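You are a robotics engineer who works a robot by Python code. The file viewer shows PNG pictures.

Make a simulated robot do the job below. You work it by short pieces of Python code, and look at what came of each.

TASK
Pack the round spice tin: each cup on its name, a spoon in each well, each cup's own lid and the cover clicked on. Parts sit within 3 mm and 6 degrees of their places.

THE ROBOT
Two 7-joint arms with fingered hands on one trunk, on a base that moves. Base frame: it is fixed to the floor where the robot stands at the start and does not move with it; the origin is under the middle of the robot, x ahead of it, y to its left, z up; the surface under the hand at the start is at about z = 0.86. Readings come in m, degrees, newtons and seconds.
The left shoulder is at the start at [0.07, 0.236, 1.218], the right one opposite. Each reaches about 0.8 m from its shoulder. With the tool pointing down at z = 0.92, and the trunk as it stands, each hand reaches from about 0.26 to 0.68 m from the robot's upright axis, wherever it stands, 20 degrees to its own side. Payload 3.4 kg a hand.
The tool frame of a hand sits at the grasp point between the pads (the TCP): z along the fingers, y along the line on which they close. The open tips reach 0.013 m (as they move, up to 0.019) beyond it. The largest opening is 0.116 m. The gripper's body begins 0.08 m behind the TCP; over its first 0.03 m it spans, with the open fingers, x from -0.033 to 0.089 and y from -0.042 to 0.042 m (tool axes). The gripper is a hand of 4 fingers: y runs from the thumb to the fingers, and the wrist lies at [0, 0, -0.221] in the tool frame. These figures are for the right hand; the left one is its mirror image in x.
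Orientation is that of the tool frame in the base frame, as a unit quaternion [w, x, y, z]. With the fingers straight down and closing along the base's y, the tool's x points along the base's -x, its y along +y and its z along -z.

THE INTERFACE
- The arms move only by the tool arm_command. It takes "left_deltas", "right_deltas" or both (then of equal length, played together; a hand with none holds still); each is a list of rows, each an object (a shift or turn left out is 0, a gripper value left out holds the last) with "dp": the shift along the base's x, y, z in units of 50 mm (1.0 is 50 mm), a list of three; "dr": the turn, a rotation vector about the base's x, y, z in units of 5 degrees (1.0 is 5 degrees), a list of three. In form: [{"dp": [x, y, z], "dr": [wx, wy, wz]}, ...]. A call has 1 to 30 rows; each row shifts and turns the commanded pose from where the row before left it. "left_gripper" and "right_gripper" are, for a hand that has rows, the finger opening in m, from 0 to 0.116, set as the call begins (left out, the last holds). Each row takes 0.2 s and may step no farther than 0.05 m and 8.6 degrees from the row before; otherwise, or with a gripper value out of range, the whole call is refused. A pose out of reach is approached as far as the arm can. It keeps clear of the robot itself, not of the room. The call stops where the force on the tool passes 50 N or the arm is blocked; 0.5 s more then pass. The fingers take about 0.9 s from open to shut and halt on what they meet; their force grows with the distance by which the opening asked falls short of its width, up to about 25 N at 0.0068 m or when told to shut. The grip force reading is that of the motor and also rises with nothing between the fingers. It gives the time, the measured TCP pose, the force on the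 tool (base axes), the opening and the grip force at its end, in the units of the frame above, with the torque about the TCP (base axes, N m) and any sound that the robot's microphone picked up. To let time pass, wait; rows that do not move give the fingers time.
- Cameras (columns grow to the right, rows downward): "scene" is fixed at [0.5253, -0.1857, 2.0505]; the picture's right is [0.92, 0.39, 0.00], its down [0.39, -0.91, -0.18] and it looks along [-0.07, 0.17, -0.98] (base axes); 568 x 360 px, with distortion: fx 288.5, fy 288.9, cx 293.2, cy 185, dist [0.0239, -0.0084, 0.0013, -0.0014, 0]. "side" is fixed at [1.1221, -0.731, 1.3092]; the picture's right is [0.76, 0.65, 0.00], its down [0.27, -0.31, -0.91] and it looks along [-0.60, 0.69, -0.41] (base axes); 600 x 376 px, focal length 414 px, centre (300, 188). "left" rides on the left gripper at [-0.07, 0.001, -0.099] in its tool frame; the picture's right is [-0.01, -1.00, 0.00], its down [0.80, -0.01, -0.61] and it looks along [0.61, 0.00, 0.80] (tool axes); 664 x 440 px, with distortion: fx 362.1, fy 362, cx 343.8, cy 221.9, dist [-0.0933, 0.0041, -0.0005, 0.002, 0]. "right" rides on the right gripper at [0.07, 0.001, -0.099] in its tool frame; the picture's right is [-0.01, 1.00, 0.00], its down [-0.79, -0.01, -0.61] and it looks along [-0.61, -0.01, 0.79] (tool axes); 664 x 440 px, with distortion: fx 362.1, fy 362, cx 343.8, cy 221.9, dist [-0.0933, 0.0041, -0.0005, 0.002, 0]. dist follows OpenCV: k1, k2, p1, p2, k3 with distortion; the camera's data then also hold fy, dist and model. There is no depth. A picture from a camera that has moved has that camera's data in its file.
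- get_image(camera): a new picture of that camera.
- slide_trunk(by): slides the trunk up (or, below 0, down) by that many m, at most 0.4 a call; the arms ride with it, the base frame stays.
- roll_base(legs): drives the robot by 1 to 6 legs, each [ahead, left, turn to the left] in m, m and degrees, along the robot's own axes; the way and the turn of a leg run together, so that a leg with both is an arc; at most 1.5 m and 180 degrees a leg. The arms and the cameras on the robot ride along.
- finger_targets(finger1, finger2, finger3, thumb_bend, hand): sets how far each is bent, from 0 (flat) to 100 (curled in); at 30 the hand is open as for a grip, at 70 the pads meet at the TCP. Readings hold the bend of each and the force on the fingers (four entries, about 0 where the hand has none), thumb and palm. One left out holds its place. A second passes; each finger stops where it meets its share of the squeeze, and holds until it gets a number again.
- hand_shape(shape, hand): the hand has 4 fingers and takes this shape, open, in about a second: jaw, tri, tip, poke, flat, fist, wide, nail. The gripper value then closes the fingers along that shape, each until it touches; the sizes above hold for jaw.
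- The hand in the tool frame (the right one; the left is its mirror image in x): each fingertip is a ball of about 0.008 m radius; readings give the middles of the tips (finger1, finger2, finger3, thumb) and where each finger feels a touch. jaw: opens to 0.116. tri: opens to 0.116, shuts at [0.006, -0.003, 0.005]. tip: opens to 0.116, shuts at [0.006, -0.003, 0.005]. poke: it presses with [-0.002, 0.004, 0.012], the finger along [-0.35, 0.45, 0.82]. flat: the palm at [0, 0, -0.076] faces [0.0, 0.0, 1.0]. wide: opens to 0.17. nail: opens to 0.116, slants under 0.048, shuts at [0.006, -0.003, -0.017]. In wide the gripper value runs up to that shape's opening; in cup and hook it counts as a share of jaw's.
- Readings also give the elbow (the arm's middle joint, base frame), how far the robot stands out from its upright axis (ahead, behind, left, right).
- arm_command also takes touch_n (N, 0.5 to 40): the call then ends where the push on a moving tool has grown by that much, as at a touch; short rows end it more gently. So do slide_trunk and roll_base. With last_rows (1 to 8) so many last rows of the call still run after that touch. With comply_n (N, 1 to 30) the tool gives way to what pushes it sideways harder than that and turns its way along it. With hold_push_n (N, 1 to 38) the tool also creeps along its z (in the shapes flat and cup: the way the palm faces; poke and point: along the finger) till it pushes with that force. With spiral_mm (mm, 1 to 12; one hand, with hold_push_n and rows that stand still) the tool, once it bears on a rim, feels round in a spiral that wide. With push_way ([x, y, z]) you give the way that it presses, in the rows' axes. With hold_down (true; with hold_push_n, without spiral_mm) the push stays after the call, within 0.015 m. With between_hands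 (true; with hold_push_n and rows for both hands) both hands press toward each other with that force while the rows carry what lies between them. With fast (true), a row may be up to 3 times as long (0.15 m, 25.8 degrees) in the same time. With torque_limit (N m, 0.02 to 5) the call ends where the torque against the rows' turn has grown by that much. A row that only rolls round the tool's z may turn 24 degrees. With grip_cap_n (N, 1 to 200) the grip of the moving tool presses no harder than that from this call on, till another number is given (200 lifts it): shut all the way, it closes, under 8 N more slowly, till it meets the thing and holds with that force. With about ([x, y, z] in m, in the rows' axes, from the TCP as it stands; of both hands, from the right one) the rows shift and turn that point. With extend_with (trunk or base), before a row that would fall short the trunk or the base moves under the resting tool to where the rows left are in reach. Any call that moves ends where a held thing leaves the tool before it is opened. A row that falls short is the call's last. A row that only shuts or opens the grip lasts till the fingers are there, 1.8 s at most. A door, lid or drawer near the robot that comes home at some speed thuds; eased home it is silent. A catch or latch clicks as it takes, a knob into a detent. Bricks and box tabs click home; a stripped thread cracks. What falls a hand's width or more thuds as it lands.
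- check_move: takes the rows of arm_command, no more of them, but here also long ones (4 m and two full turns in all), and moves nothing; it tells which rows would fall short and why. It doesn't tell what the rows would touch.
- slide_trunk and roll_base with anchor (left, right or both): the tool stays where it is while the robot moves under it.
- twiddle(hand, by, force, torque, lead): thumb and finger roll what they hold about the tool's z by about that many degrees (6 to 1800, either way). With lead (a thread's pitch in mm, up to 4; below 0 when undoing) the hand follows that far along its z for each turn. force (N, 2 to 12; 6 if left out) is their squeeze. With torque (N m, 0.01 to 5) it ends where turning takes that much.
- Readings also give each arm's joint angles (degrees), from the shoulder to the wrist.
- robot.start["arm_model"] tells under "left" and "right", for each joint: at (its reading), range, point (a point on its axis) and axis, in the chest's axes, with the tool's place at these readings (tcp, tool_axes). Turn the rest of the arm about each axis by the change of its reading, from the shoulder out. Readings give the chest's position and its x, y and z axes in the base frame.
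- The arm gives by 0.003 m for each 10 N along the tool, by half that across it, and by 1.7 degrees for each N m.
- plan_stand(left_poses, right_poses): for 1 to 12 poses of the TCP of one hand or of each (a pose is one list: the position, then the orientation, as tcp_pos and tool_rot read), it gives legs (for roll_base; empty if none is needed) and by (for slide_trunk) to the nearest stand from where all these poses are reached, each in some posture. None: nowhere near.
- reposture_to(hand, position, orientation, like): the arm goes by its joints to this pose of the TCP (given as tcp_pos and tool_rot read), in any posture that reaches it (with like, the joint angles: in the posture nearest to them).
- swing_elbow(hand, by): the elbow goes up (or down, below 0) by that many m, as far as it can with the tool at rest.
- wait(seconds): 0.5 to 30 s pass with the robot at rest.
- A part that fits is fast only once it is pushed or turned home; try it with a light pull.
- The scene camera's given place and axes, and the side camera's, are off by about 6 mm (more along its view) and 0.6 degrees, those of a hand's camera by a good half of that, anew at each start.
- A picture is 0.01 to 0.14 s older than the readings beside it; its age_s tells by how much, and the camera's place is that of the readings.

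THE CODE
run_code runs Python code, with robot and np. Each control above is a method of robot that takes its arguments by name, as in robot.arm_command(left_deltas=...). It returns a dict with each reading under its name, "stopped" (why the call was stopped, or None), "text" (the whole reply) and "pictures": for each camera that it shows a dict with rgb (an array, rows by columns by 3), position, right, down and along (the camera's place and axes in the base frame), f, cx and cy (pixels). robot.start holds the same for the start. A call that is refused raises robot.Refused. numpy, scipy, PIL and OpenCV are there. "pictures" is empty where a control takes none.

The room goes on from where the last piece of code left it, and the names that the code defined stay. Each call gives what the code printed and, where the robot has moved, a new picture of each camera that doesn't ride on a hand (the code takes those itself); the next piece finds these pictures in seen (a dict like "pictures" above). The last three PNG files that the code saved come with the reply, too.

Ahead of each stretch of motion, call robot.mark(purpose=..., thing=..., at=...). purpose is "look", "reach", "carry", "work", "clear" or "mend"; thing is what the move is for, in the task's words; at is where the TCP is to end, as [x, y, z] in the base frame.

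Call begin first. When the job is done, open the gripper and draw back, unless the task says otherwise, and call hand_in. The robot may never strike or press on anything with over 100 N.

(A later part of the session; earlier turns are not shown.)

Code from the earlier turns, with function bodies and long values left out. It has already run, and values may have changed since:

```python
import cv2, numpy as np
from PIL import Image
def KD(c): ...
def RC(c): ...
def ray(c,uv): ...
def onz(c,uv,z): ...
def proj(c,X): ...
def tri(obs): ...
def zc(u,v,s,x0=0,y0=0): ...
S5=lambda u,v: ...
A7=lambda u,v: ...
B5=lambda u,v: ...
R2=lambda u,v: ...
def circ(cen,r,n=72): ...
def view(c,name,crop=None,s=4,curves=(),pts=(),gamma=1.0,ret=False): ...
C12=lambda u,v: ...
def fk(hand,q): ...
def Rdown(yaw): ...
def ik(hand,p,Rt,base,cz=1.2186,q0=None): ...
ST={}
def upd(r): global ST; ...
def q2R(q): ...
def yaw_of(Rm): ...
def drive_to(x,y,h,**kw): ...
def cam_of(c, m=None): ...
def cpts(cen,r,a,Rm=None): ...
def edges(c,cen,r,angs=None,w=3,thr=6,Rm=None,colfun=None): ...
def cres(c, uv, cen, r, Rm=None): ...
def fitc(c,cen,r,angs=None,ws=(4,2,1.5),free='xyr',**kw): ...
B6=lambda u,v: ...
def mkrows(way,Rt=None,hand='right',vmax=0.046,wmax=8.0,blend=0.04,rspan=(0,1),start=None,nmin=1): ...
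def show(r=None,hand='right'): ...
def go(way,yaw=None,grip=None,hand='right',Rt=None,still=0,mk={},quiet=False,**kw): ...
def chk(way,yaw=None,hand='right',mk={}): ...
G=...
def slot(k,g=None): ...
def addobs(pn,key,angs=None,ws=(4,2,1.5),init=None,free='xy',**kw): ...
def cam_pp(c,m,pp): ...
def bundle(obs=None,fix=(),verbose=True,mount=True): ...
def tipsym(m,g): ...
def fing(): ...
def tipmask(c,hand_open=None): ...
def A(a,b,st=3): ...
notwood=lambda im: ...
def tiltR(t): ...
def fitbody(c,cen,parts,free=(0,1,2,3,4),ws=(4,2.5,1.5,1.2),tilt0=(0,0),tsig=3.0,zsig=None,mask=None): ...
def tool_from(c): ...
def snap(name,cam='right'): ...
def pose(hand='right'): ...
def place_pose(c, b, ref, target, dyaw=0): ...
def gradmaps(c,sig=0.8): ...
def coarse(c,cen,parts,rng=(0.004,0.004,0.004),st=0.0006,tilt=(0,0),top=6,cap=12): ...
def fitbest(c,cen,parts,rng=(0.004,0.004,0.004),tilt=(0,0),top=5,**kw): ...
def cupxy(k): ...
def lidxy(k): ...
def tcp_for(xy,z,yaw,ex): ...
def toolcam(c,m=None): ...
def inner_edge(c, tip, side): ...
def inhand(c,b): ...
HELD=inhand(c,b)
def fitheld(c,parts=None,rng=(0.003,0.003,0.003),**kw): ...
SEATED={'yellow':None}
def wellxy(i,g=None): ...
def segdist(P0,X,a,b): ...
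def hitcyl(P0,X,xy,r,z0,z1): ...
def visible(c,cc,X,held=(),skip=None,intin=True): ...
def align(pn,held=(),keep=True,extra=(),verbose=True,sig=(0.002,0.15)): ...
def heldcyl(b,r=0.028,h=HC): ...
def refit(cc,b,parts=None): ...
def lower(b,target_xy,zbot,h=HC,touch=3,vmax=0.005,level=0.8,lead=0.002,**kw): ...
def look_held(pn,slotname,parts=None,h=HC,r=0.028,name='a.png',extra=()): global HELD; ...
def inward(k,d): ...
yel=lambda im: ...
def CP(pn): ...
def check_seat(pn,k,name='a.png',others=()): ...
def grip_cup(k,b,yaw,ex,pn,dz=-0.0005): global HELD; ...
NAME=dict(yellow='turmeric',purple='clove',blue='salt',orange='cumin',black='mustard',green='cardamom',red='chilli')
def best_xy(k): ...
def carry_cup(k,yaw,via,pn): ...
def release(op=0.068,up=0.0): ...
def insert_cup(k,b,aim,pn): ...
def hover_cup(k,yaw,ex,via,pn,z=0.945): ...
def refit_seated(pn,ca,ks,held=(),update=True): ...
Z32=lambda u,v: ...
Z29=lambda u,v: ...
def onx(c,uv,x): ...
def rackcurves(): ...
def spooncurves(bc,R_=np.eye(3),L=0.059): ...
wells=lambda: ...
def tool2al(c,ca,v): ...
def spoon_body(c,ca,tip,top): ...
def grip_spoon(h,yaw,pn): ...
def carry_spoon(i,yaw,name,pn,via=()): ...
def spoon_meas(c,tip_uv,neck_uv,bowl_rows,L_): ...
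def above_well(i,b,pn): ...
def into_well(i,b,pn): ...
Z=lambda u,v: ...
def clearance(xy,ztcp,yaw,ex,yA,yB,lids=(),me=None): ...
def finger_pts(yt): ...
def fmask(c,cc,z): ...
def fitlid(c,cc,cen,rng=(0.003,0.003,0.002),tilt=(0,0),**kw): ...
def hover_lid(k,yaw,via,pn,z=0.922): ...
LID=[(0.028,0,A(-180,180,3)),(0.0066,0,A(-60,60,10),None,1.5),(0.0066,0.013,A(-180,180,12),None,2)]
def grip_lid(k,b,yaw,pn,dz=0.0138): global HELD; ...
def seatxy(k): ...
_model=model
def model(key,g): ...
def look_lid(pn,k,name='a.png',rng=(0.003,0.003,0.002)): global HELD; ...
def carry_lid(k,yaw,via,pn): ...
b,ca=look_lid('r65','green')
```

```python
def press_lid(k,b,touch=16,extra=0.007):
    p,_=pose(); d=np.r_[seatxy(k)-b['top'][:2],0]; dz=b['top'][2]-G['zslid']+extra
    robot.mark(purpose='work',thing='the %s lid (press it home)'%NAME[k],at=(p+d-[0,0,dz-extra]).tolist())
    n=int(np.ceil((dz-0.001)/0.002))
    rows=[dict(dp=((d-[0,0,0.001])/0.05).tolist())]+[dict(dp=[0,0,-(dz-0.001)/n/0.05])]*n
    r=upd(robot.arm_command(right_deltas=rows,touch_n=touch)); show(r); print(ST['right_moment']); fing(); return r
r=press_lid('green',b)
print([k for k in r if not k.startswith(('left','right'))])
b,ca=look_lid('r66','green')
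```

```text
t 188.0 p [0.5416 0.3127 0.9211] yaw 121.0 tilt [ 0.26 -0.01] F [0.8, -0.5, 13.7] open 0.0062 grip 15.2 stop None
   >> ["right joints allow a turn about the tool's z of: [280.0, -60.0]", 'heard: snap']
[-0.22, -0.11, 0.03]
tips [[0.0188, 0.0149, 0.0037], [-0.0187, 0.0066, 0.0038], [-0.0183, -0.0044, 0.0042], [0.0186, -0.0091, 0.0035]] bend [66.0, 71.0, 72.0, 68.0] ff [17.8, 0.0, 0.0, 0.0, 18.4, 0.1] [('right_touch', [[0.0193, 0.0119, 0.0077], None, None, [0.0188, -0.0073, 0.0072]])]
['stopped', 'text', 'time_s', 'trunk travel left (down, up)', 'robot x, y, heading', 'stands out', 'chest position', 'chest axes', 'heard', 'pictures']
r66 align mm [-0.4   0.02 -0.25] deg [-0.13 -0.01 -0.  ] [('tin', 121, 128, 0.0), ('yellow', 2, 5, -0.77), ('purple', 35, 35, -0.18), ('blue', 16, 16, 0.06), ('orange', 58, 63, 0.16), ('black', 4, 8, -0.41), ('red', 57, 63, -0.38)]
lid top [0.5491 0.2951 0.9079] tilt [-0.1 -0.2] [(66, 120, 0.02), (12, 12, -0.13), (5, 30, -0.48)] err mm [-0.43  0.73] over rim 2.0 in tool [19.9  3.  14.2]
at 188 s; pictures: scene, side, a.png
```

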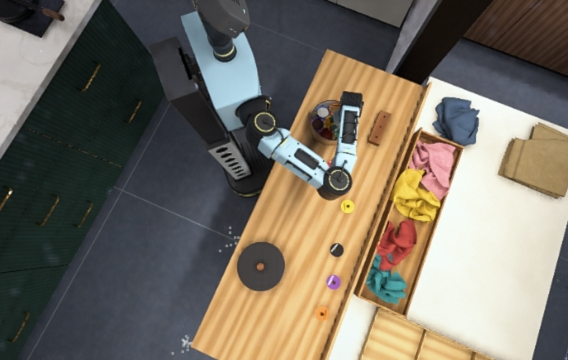

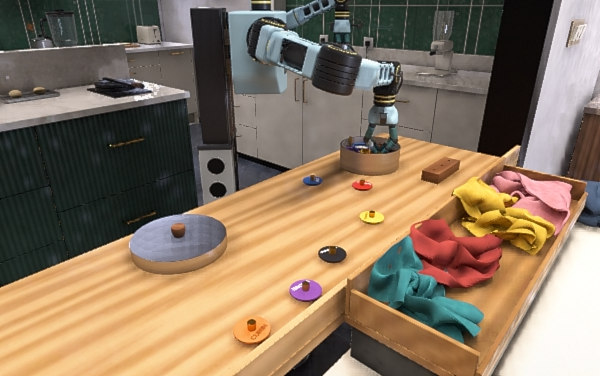

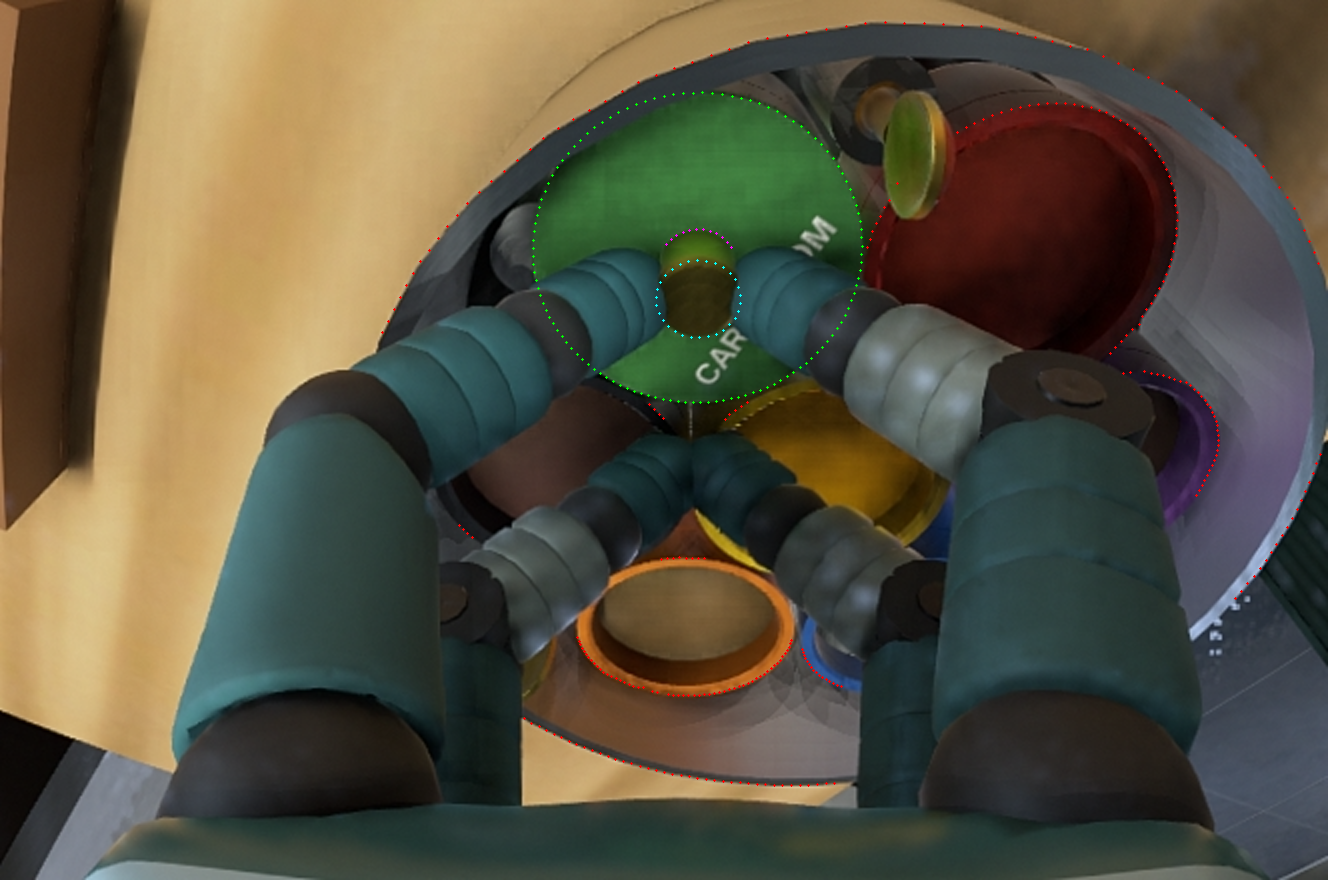

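```python
def release_lid(k):
    f=max(ST['right_wrist_force'][2],0); up=f*0.00035+0.0015
    robot.mark(purpose='clear',thing='the %s lid'%NAME[k],at=(pose()[0]+[0,0,0.05]).tolist())
    r=upd(robot.arm_command(right_deltas=[dict(dp=[0,0,up*0.75/0.05]),dict(dp=[0,0,up*0.25/0.05])],right_gripper=0.018)); show(r)
    SEATED[k]='lid'
def check_lid(pn,k,name='d.png',upd_=True):
    c=snap(pn); ca,E=align(pn,extra=[('slid',j) for j in SEATED if SEATED[j]=='lid' and j!=k],keep=False,verbose=False)
    cen=np.r_[seatxy(k),G['zslid']]; fm=fmask(c,ca,cen[2])
    def mask(e):
        X=onz(ca,e,cen[2]).reshape(-1,3); P0=ca['position']; t=(G['ztin']-P0[2])/(X[:,2]-P0[2]); Q=P0+(X-P0)*t[:,None]
        return fm(e)&(np.linalg.norm(Q[:,:2]-slot('yellow'),axis=1)<G['rtin']-0.004)
    b=fitbest(ca,cen,LID,rng=(0.002,0.002,0.002),mask=mask,tsig=2)
    print(k,'lid at',b['top'],'off mm',((b['top'][:2]-slot(k))*1e3).round(1),'over rim %.1f'%((b['top'][2]-G['zseat'])*1e3),'tilt',np.degrees(b['tilt']).round(1),b['q'])
    if upd_ and b['q'][0][0]>50: G['sx_'+k],G['sy_'+k]=b['top'][:2]
    view(ca,name,None,1.5,curves=b['cv']); return b
release_lid('green'); check_lid('r67','green')
b=hover_lid('red',117,[[0.565,0.205,0.975]],'r68')
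b=grip_lid('red',b,117,'r69',dz=0.0158)
```

```text
t 189.1 p [0.5405 0.3128 0.9225] yaw 121.1 tilt [-0.04  0.16] F [0.5, 0.7, 0.8] open 0.0189 grip 0.0 stop None
   >> ["right joints allow a turn about the tool's z of: [280.0, -60.0]"]
green lid at [0.5492 0.295  0.9075] off mm [0.1 0.4] over rim 1.6 tilt [0.1 0.7] [(66, 120, 0.01), (12, 12, -0.38), (17, 30, 0.0)]
t 191.1 p [0.573  0.1767 0.9226] yaw 116.9 tilt [ 0.2  -0.12] F [0.7, -0.1, 0.6] open 0.0181 grip 0.0 stop None
   >> ["right joints allow a turn about the tool's z of: [290.0, -50.0]"]
[69.8, 94.2, -87.9, 134.1, 78.1, -76.2, -121.1]
[0.5811 0.1608 0.8695] [-0.  -0.1] [(91, 120, -0.01), (11, 12, -0.61), (15, 30, 0.02)] 0.72
t 192.3 p [0.5717 0.177  0.8829] yaw 117.0 tilt [-0.2   0.12] F [-0.5, -0.2, 0.1] open 0.0258 grip 0.1 stop None
   >> ["right joints allow a turn about the tool's z of: [290.0, -50.0]"]
in tool [18.7 -0.1 15.5] [(88, 120, 0.0), (4, 12, -0.81), (18, 30, -0.2)]
t 194.2 p [0.5727 0.1782 0.8833] yaw 117.0 tilt [-0.2   0.12] F [-0.3, 0.6, 0.9] open 0.0056 grip 14.8 stop None
tips [[0.0191, 0.0145, 0.0041], [-0.0186, 0.0052, 0.0038], [-0.019, -0.0042, 0.0037], [0.0198, -0.0105, 0.0044]] bend [66.0, 72.0, 71.0, 68.0] ff [13.9, 0.1, 0.1, 0.1, 14.3, 0.1] [('right_touch', [[0.0183, 0.0096, 0.0043], None, None, [0.0193, -0.0046, 0.0031]])]
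held [18.6  2.3 14.3] [ 1. -1.] [(89, 120, -0.0), (1, 12, -0.85), (11, 30, 0.16)]
at 194 s; pictures: scene, side, a.png, b.png, c.png
```

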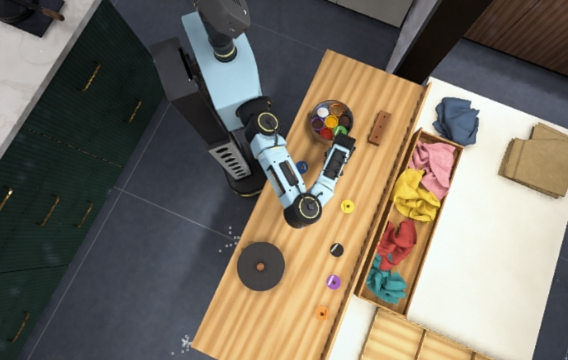

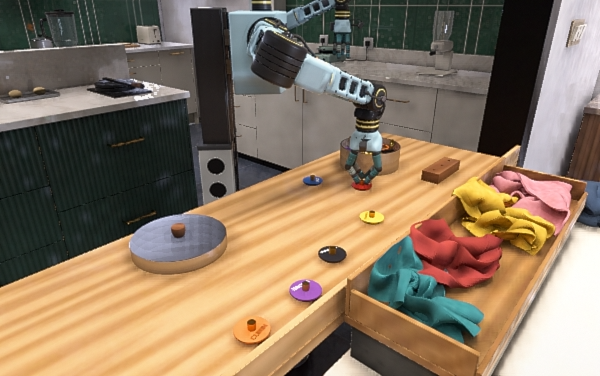

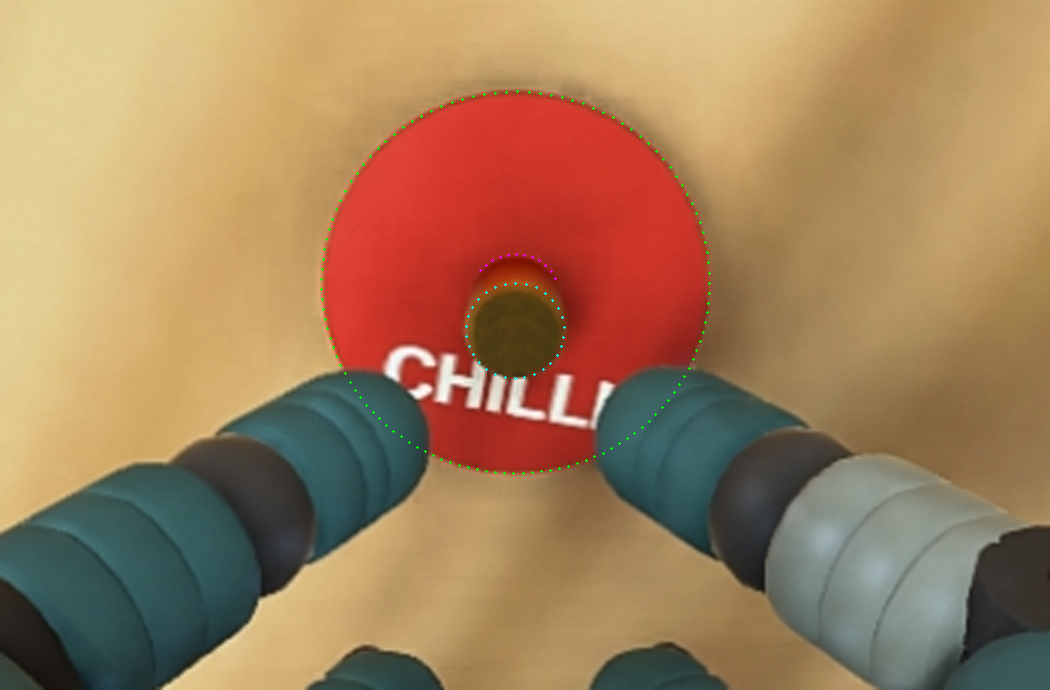

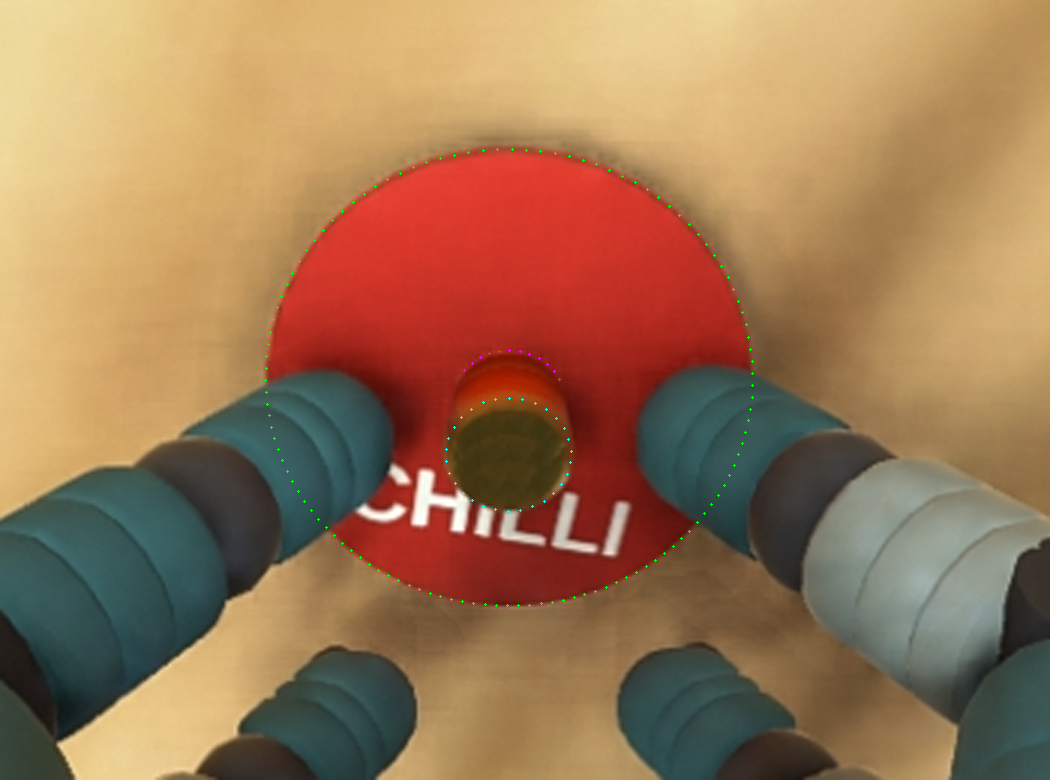

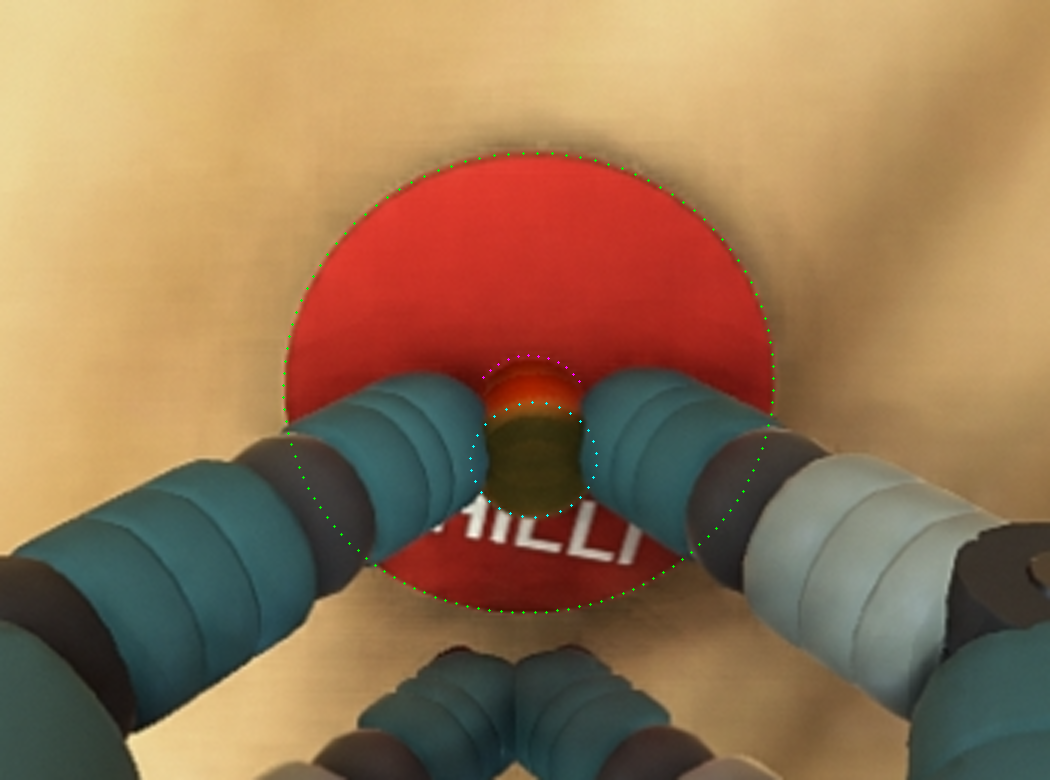

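```python
LID=[(0.0278,0,A(-180,180,3)),(0.0064,0,A(-60,60,10),None,1.5),(0.0066,0.013,A(-180,180,12),None,2)]
def model(key,g):
    if key[0]=='slid': return np.array([g['sx_'+key[1]],g['sy_'+key[1]],g['zslid']]),0.0278
    return _model(key,g)
G['zslid']=G['zseat']+0.0026; G['sx_green'],G['sy_green']=0.5493,0.2947
b,ca=carry_lid('red',117,[[0.515,0.24,0.975]],'r70')
assert b['q'][0][0]>55 and np.linalg.norm(b['top'][:2]-seatxy('red'))<0.005
r=lower(b,seatxy('red'),G['zseat']+0.0118,h=0,touch=2.5,level=1.8,lead=0.002)
b,ca=look_lid('r71','red',name='b.png'); fing()
```

```text
t 196.2 p [0.4922 0.2849 0.9629] yaw 117.0 tilt [-0.16 -0.04] F [-0.5, 0.5, -1.2] open 0.0055 grip 14.7 stop None
   >> ["right joints allow a turn about the tool's z of: [260.0, -70.0]"]
tips [[0.0191, 0.0145, 0.0041], [-0.0186, 0.0052, 0.0038], [-0.019, -0.0042, 0.0037], [0.0198, -0.0105, 0.0044]] bend [66.0, 72.0, 71.0, 68.0] ff [13.6, 0.1, 0.0, 0.0, 13.8, 0.1] [('right_touch', [[0.0185, 0.0084, 0.0037], None, None, [0.0184, -0.005, 0.0044]])]
r70 align mm [-0.98  0.46  0.21] deg [ 0.01  0.1  -0.06] [('tin', 91, 125, -0.21), ('yellow', 13, 13, 0.15), ('purple', 16, 17, 0.08), ('blue', 19, 19, 0.05), ('orange', 11, 11, -0.25), ('black', 18, 22, -0.32), ('red', 22, 23, -0.46), ('green', 61, 71, 0.07)]
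lid top [0.4984 0.2668 0.9496] tilt [ 1.3 -0.1] [(86, 120, 0.01), (1, 12, -0.85), (7, 30, 0.28)] err mm [-1.37  0.3 ] over rim 43.7 in tool [19.1  2.2 13.6]
shift [  1.4  -0.3 -31.9] tilt 1.28
t 198.4 p [0.4935 0.2836 0.9281] yaw 117.0 tilt [-0.2   0.12] F [0.8, -0.9, -0.5] open 0.0055 grip 14.3 stop None
   >> ["right joints allow a turn about the tool's z of: [270.0, -70.0]"]
r71 align mm [-1.43  0.65 -0.6 ] deg [-0.    0.02 -0.04] [('tin', 97, 133, -0.38), ('yellow', 11, 11, -0.03), ('purple', 7, 7, 0.16), ('blue', 50, 51, 0.16), ('orange', 34, 34, -0.01), ('black', 8, 10, 0.43), ('green', 49, 57, 0.12)]
lid top [0.5001 0.2669 0.9164] tilt [-0.1 -1.4] [(79, 120, 0.01), (11, 12, 0.1), (5, 30, -0.44)] err mm [0.31 0.4 ] over rim 10.5 in tool [18.6  2.1 13.4]
tips [[0.0191, 0.0145, 0.0041], [-0.0186, 0.0052, 0.0038], [-0.019, -0.0042, 0.0037], [0.0198, -0.0105, 0.0044]] bend [66.0, 72.0, 71.0, 68.0] ff [14.0, 0.0, 0.0, 0.1, 14.4, 0.0] [('right_touch', [[0.0182, 0.0098, 0.0037], None, None, [0.019, -0.0043, 0.0043]])]
at 198 s; pictures: scene, side, a.png, b.png
```

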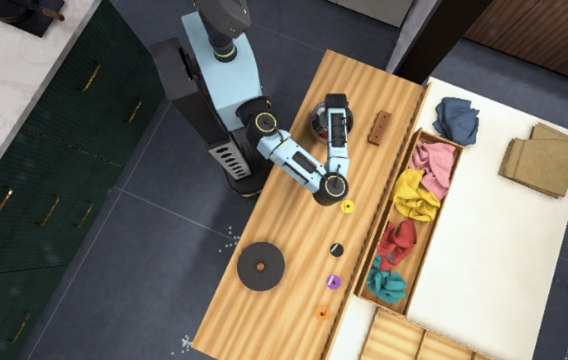

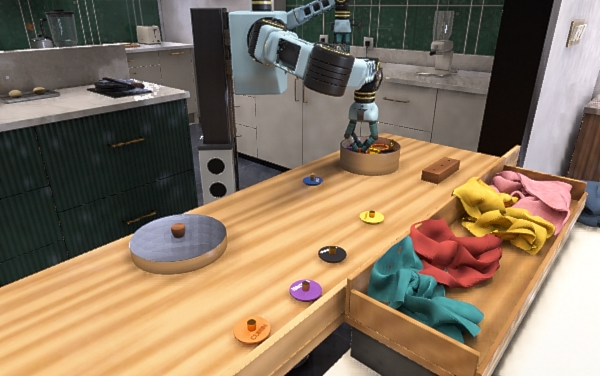

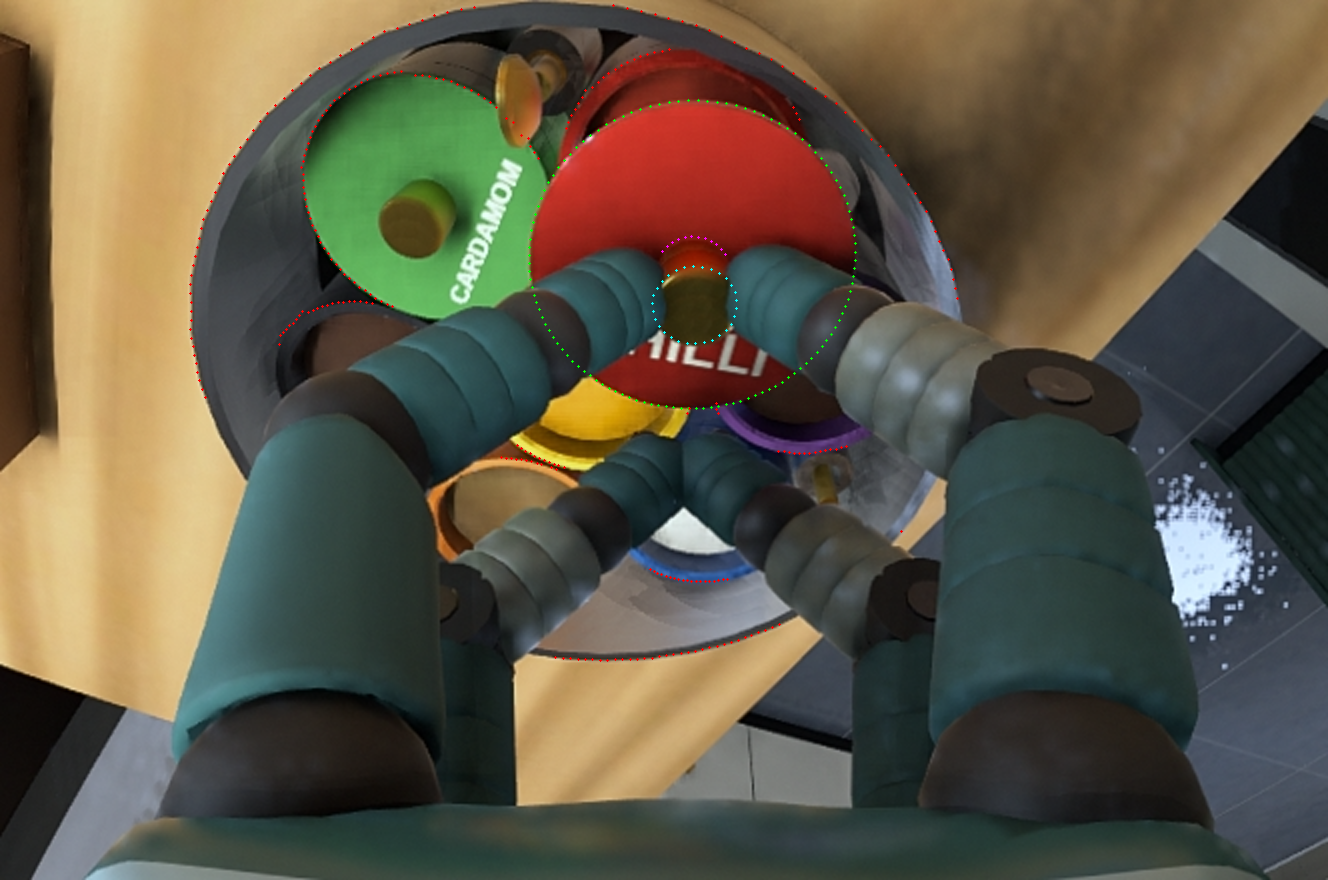

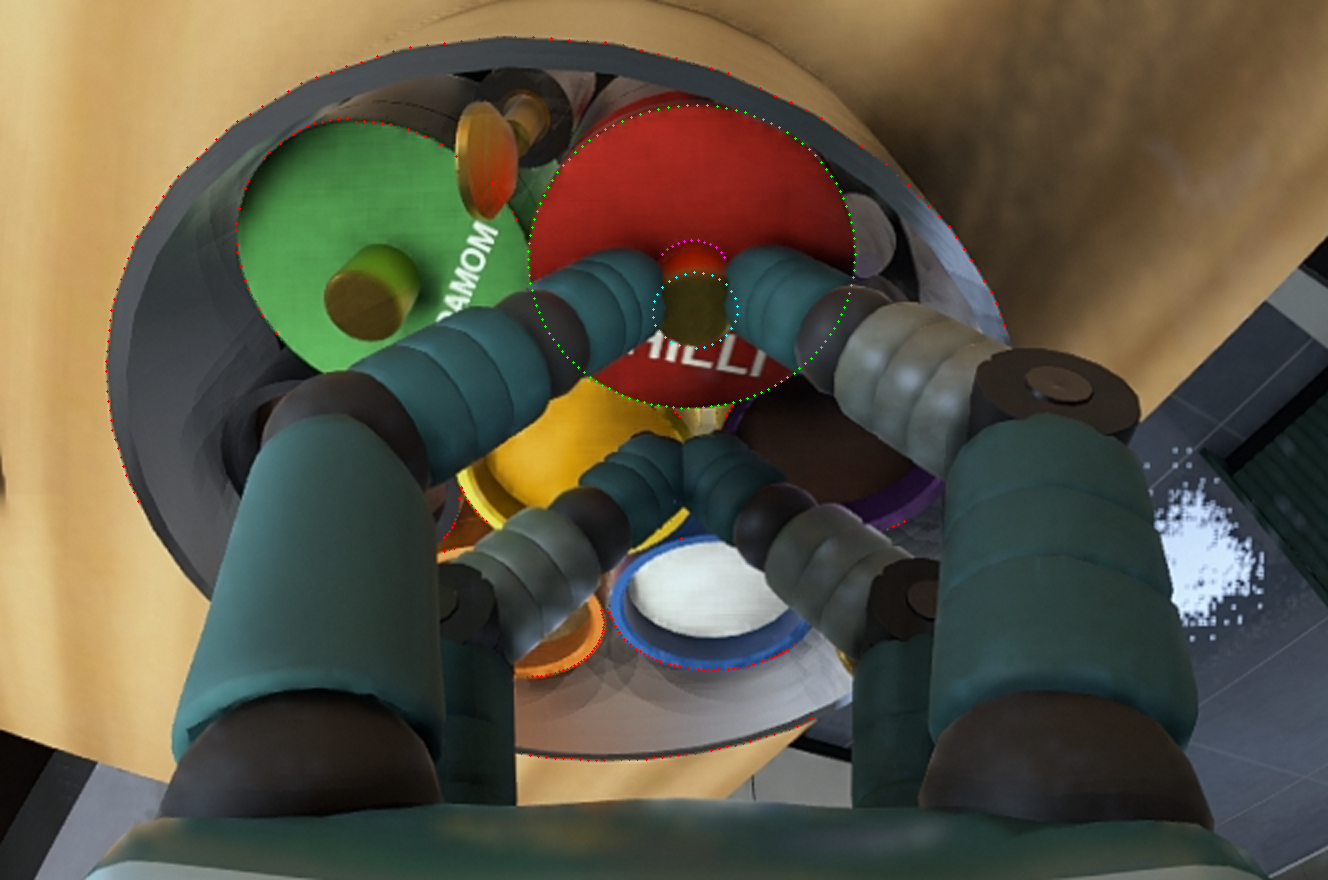

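```python
r=press_lid('red',b); print(r.get('heard'))
b,ca=look_lid('r72','red')
```

```text
t 200.7 p [0.4935 0.2834 0.9218] yaw 117.1 tilt [ 0.04 -0.16] F [-0.8, 0.1, 1.5] open 0.0063 grip 14.5 stop stopped in row 8 (right hand): the force on the tool changed by as much as was asked; the commanded pose now lies on the row's line, as far along as the tool got
   >> ["right joints allow a turn about the tool's z of: [270.0, -80.0]", 'heard: snap', "stopped in row 8 (right hand): the force on the tool changed by as much as was asked; the commanded pose now lies on the row's line, as far along as the tool got"]
[-0.01, -0.02, -0.03]
tips [[0.0194, 0.0129, 0.0036], [-0.0186, 0.0052, 0.0038], [-0.019, -0.0042, 0.0037], [0.0182, -0.0101, 0.0045]] bend [67.0, 72.0, 71.0, 67.0] ff [16.4, 0.0, 0.0, 0.0, 15.9, 0.0] [('right_touch', [[0.0175, 0.0084, 0.0032], None, None, [0.0177, -0.0061, 0.0038]])]
snap
r72 align mm [-1.52  0.61 -0.24] deg [-0.03  0.05 -0.03] [('tin', 83, 132, -0.45), ('yellow', 20, 22, 0.07), ('purple', 6, 7, -0.17), ('blue', 79, 79, 0.06), ('orange', 36, 36, 0.04), ('black', 4, 5, 0.11), ('green', 49, 56, 0.21)]
lid top [0.4997 0.2667 0.9089] tilt [ 0.3 -0.4] [(70, 120, 0.0), (10, 12, -0.1), (12, 30, -0.49)] err mm [-0.03  0.27] over rim 3.0 in tool [18.6  1.8 13.3]
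at 201 s; pictures: scene, side, a.png
```

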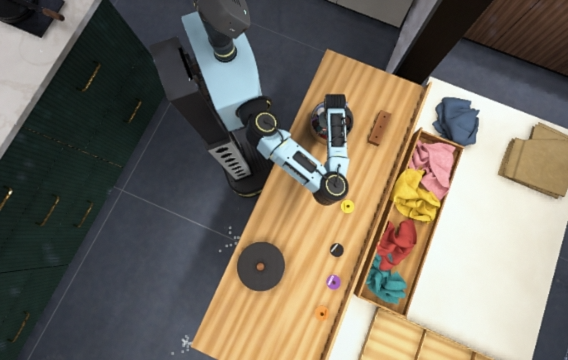

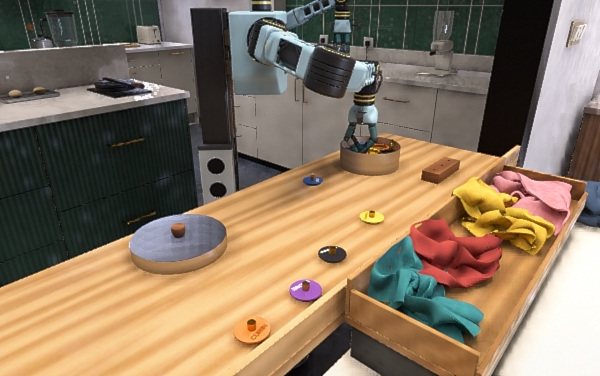

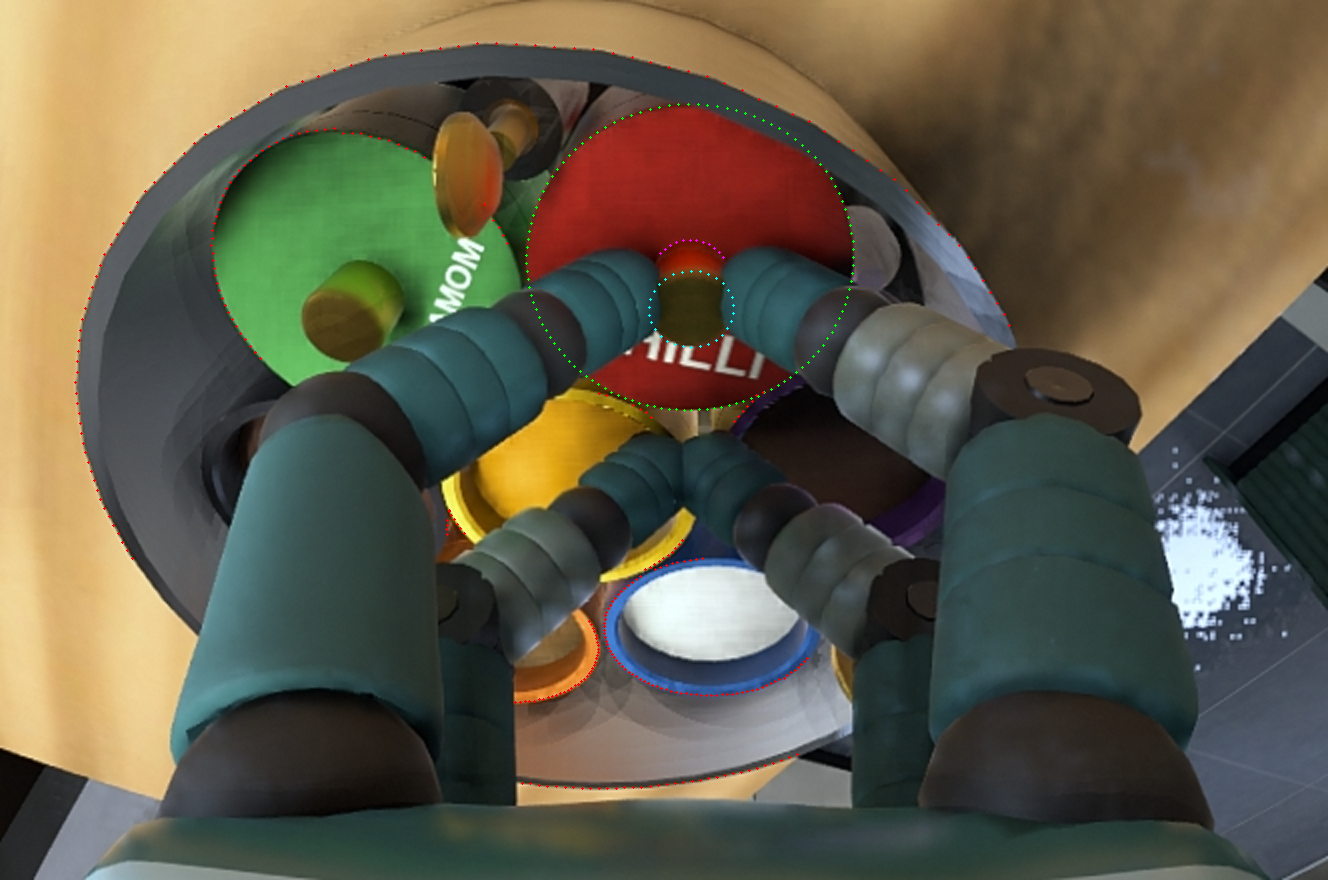

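```python
print(pose())
print({k:v for k,v in G.items()})
```

```text
(array([0.4944, 0.2836, 0.9223]), array([[ 0.4546, -0.8907,  0.0043],
       [-0.8907, -0.4547, -0.0028],
       [ 0.0044, -0.0026, -1.    ]]))
{'zrim': np.float64(0.9010338674902312), 'rcup': np.float64(0.028063556780593697), 'zlid': np.float64(0.8688654904860924), 'rlid': np.float64(0.027905604647985364), 'zfloor': np.float64(0.8661941901322775), 'rdisc': np.float64(0.02708824678993636), 'pitch': np.float64(0.05760064551927633), 'tx': np.float64(0.49949877684687216), 'ty': np.float64(0.32400438615775257), 'ta': np.float64(0.5127880938613392), 'ztin': np.float64(0.9272613205686158), 'rtin': np.float64(0.09016935432556643), 'cx_purple': np.float64(0.42285617077965415), 'cy_purple': np.float64(-0.16566684058418982), 'cx_black': np.float64(0.4361419536842929), 'cy_black': np.float64(-0.037805271896621404), 'cx_yellow': np.float64(0.5949837771608116), 'cy_yellow': np.float64(-0.0919529249482007), 'cx_blue': np.float64(0.5906029899766974), 'cy_blue': np.float64(0.05199625882108118), 'cx_orange': np.float64(0.6650837280921357), 'cy_orange': np.float64(0.21257466696327817), 'cx_green': 0.657, 'cy_green': -0.283, 'cx_red': 0.661, 'cy_red': -0.404, 'lx_blue': np.float64(0.45668843028658246), 'ly_blue': np.float64(0.1019160210881528), 'lx_red': np.float64(0.5799560584460604), 'ly_red': np.float64(0.1619254200190351), 'lx_yellow': np.float64(0.6997730762646752), 'ly_yellow': np.float64(0.02106473438722965), 'lx_black': np.float64(0.719212985924649), 'ly_black': np.float64(-0.1611893684656474), 'lx_green': np.float64(0.6166407387902021), 'ly_green': np.float64(0.4748438389801097), 'lx_purple': np.float64(0.7525484578919277), 'ly_purple': np.float64(-0.2822770922649262), 'lx_orange': 0.75, 'ly_orange': -0.407, 'sx_yellow':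 np.float64(0.4995314957655234), 'sy_yellow': np.float64(0.3251337568533258), 'zseat': np.float64(0.9059026462946467), 'rwell': 0.075, 'zwell': np.float64(0.9021941901322775), 'sx_purple': np.float64(0.4490593236582724), 'sy_purple': np.float64(0.2934888878756444), 'sx_blue': np.float64(0.4494226553111374), 'sy_blue': np.float64(0.3533116895293555), 'sx_orange': np.float64(0.4996239189750858), 'sy_orange': np.float64(0.3827528007876523), 'sx_black': np.float64(0.5488050222713587), 'sy_black': np.float64(0.35223213177906026), 'sx_green': 0.5493, 'sy_green': 0.2947, 'sx_red': np.float64(0.4997795221189939), 'sy_red': np.float64(0.26647867211857), 'zslid': np.float64(0.9085026462946467)}
at 201 s; pictures: none, as the robot has not moved
```

```python
release_lid('red'); check_lid('r73','red')
p,_=pose()
for yw in (30,60,90):
    tg=tcp_for(lidxy('yellow'),0.922,yw,0.019)
    print(yw,tg); chk([[p[0],p[1],0.975],[0.62,0.12,0.975],tg],yw,mk=dict(rspan=(0.15,0.95),blend=0.03,vmax=0.042))
print(ST['right_joint angles'])
```

```text
t 201.7 p [0.4942 0.2846 0.9221] yaw 117.1 tilt [ 0.2  -0.12] F [-0.3, -0.1, 0.2] open 0.0171 grip 0.1 stop None
   >> ["right joints allow a turn about the tool's z of: [270.0, -80.0]"]
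red lid at [0.4997 0.2667 0.9089] off mm [0.8 0.3] over rim 3.0 tilt [ 0.2 -0.2] [(69, 120, -0.01), (11, 12, -0.09), (20, 30, -0.12)]
30 [0.7162 0.0306 0.922 ]
16 every row is in reach
right fingertips at the last pose, as now bent (base frame): [[0.691, 0.037, 0.917], [0.725, 0.054, 0.917], [0.739, 0.029, 0.917], [0.708, 0.009, 0.917]]
60 [0.7093 0.0375 0.922 ]
11 every row is in reach
right fingertips at the last pose, as now bent (base frame): [[0.685, 0.031, 0.917], [0.706, 0.062, 0.917], [0.731, 0.048, 0.917], [0.714, 0.015, 0.917]]
90 [0.6998 0.0401 0.922 ]
11 every row is in reach
right fingertips at the last pose, as now bent (base frame): [[0.682, 0.023, 0.917], [0.685, 0.061, 0.917], [0.713, 0.06, 0.917], [0.715, 0.023, 0.917]]
[72.2, 67.1, -88.9, 134.5, 74.1, -84.1, -94.4]
at 202 s; pictures: scene, side, d.png
```

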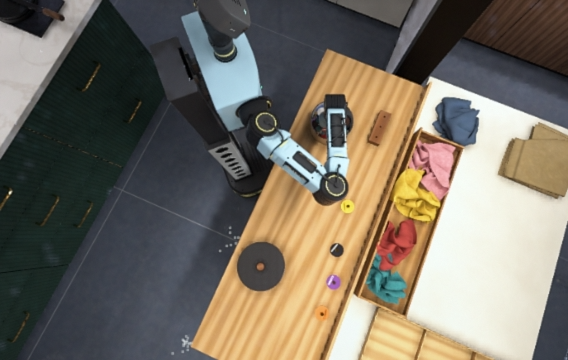

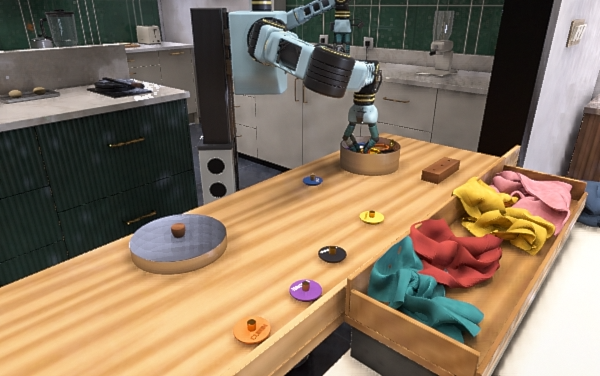

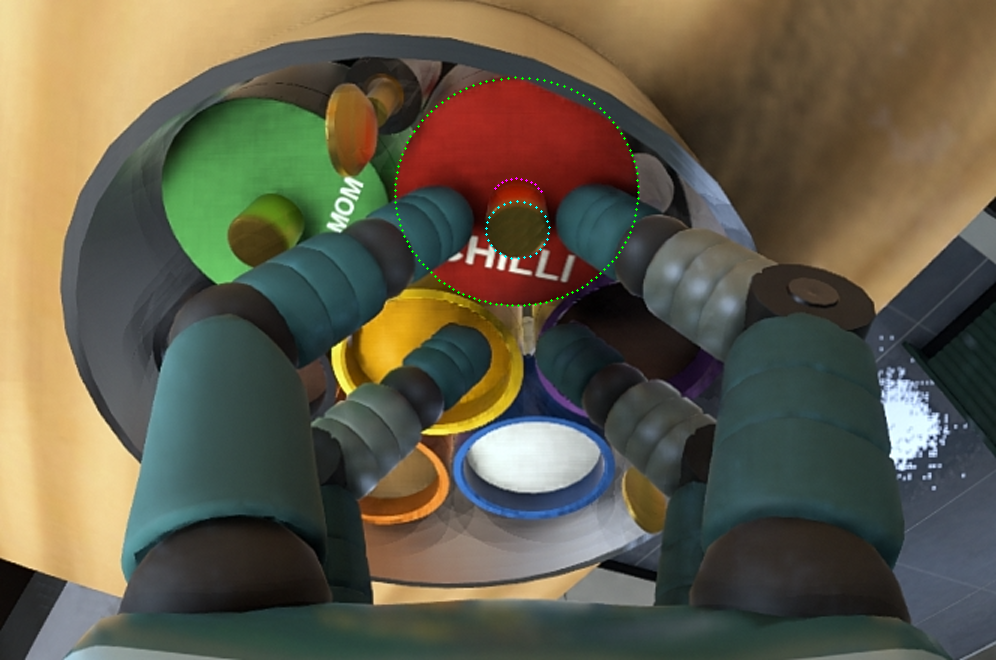

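```python
allk=['yellow','green','red','black','orange','blue','purple']
for k,yw in (('black',-123),('orange',-119),('blue',-3),('purple',1),('yellow',90),('yellow',30),('yellow',60)):
    o=clearance(slot(k),0.9222,yw,0.019,0.017,0.017,lids=allk,me=k); o2=clearance(slot(k),0.9222,yw,0.019,0.0145,0.008,lids=allk,me=k)
    print(k,yw,{a:round(b*1e3,1) for a,b in o.items()},{a:round(b*1e3,1) for a,b in o2.items()})
print(finger_pts(0.017).round(4))
```

```text
black -123 {'wall': np.float64(4.8), 'spoon': np.float64(4.4), 'knob': np.float64(-0.4)} {'wall': np.float64(5.8), 'spoon': np.float64(4.6), 'knob': np.float64(3.6)}
orange -119 {'wall': np.float64(4.6), 'spoon': np.float64(4.8), 'knob': np.float64(-0.5)} {'wall': np.float64(5.6), 'spoon': np.float64(4.9), 'knob': np.float64(3.7)}
blue -3 {'wall': np.float64(4.8), 'spoon': np.float64(4.4), 'knob': np.float64(-0.4)} {'wall': np.float64(5.8), 'spoon': np.float64(4.6), 'knob': np.float64(3.6)}
purple 1 {'wall': np.float64(4.6), 'spoon': np.float64(4.8), 'knob': np.float64(-0.5)} {'wall': np.float64(5.6), 'spoon': np.float64(4.9), 'knob': np.float64(3.7)}
yellow 90 {'wall': np.float64(28.0), 'spoon': np.float64(8.7), 'knob': np.float64(11.0)} {'wall': np.float64(29.1), 'spoon': np.float64(9.6), 'knob': np.float64(6.4)}
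yellow 30 {'wall': np.float64(28.0), 'spoon': np.float64(9.1), 'knob': np.float64(11.0)} {'wall': np.float64(29.1), 'spoon': np.float64(10.1), 'knob': np.float64(6.4)}
yellow 60 {'wall': np.float64(28.0), 'spoon': np.float64(22.0), 'knob': np.float64(-0.5)} {'wall': np.float64(29.1), 'spoon': np.float64(18.7), 'knob': np.float64(3.9)}
[[ 0.017   0.005   0.008 ]
 [ 0.0183  0.0032  0.008 ]
 [ 0.0197  0.0013  0.008 ]
 [ 0.021  -0.0005  0.008 ]
 [ 0.0223 -0.0023  0.008 ]
 [ 0.0237 -0.0041  0.008 ]
 [ 0.025  -0.006   0.008 ]
 [ 0.0263 -0.0078  0.008 ]
 [ 0.0263 -0.0078  0.008 ]
 [ 0.029  -0.0112  0.0084]
 [ 0.0317 -0.0146  0.0087]
 [ 0.0344 -0.018   0.0091]
 [ 0.0371 -0.0215  0.0094]
 [ 0.0398 -0.0249  0.0098]
 [ 0.0425 -0.0283  0.0101]
 [ 0.0452 -0.0317  0.0105]
 [ 0.0452 -0.0317  0.0105]
 [ 0.0429 -0.0382  0.0108]
 [ 0.0406 -0.0448  0.0111]
 [ 0.0382 -0.0513  0.0114]
 [ 0.0359 -0.0579  0.0116]
 [ 0.0336 -0.0644  0.0119]
 [ 0.0313 -0.071   0.0122]
 [ 0.029  -0.0775  0.0125]]
at 202 s; pictures: none, as the robot has not moved
```

```python
b=hover_lid('black',-3,[[0.66,-0.02,0.975]],'r74')
```

```text
t 207.4 p [ 0.7389 -0.1598  0.9212] yaw -3.1 tilt [0.12 0.11] F [-0.1, -0.1, -0.1] open 0.019 grip 0.1 stop None
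   >> ["right joints allow a turn about the tool's z of: [250.0, -90.0]"]
[77.1, 113.7, -98.9, 78.4, 99.9, -70.6, -79.9]
[ 0.7178 -0.1617  0.8708] [-0.7 -0. ] [(94, 120, -0.0), (7, 12, -0.18), (14, 30, 0.27)] 0.71
at 207 s; pictures: scene, side, a.png
```

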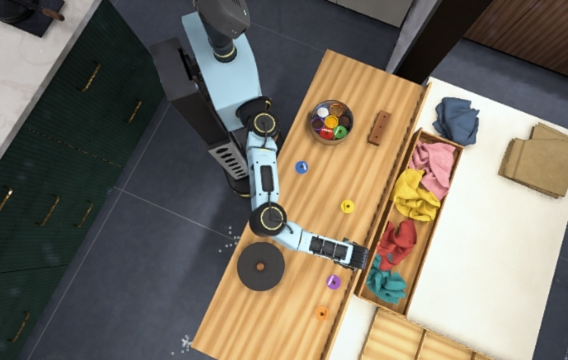

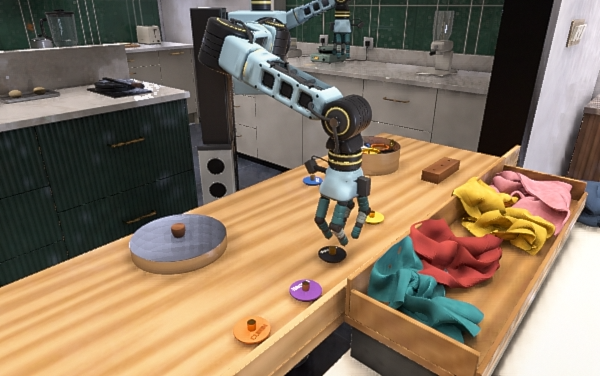

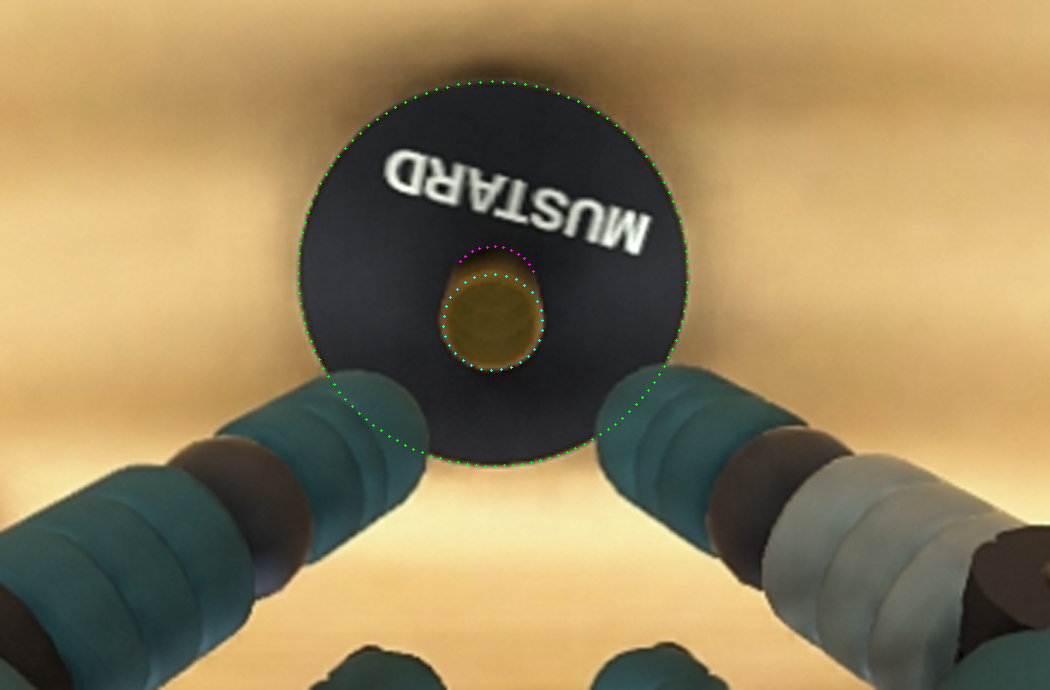

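```python
b=grip_lid('black',b,-3,'r75',dz=0.015)
```

```text
t 208.4 p [ 0.7371 -0.1625  0.8833] yaw -3.1 tilt [0.12 0.11] F [1.2, 0.0, 1.3] open 0.0271 grip 0.1 stop None
   >> ["right joints allow a turn about the tool's z of: [250.0, -90.0]"]
in tool [18.2 -0.1 14. ] [(90, 120, -0.0), (8, 12, -0.53), (16, 30, 0.18)]
t 210.5 p [ 0.737  -0.1628  0.8839] yaw -3.1 tilt [0.12 0.11] F [-0.3, 0.8, -0.2] open 0.0077 grip 15.3 stop None
tips [[0.0189, 0.0108, 0.0039], [-0.0186, 0.0038, 0.0049], [-0.0181, -0.0058, 0.0034], [0.0183, -0.0124, 0.0042]] bend [68.0, 72.0, 71.0, 66.0] ff [12.6, 0.1, 0.0, 0.0, 12.7, 0.0] [('right_touch', [[0.0188, 0.006, 0.0044], None, None, [0.0192, -0.0064, 0.0039]])]
held [18.4 -0.3 13.6] [-0.1  0.5] [(90, 120, 0.0), (7, 12, -0.56), (9, 30, -0.11)]
at 210 s; pictures: scene, side, b.png, c.png
```

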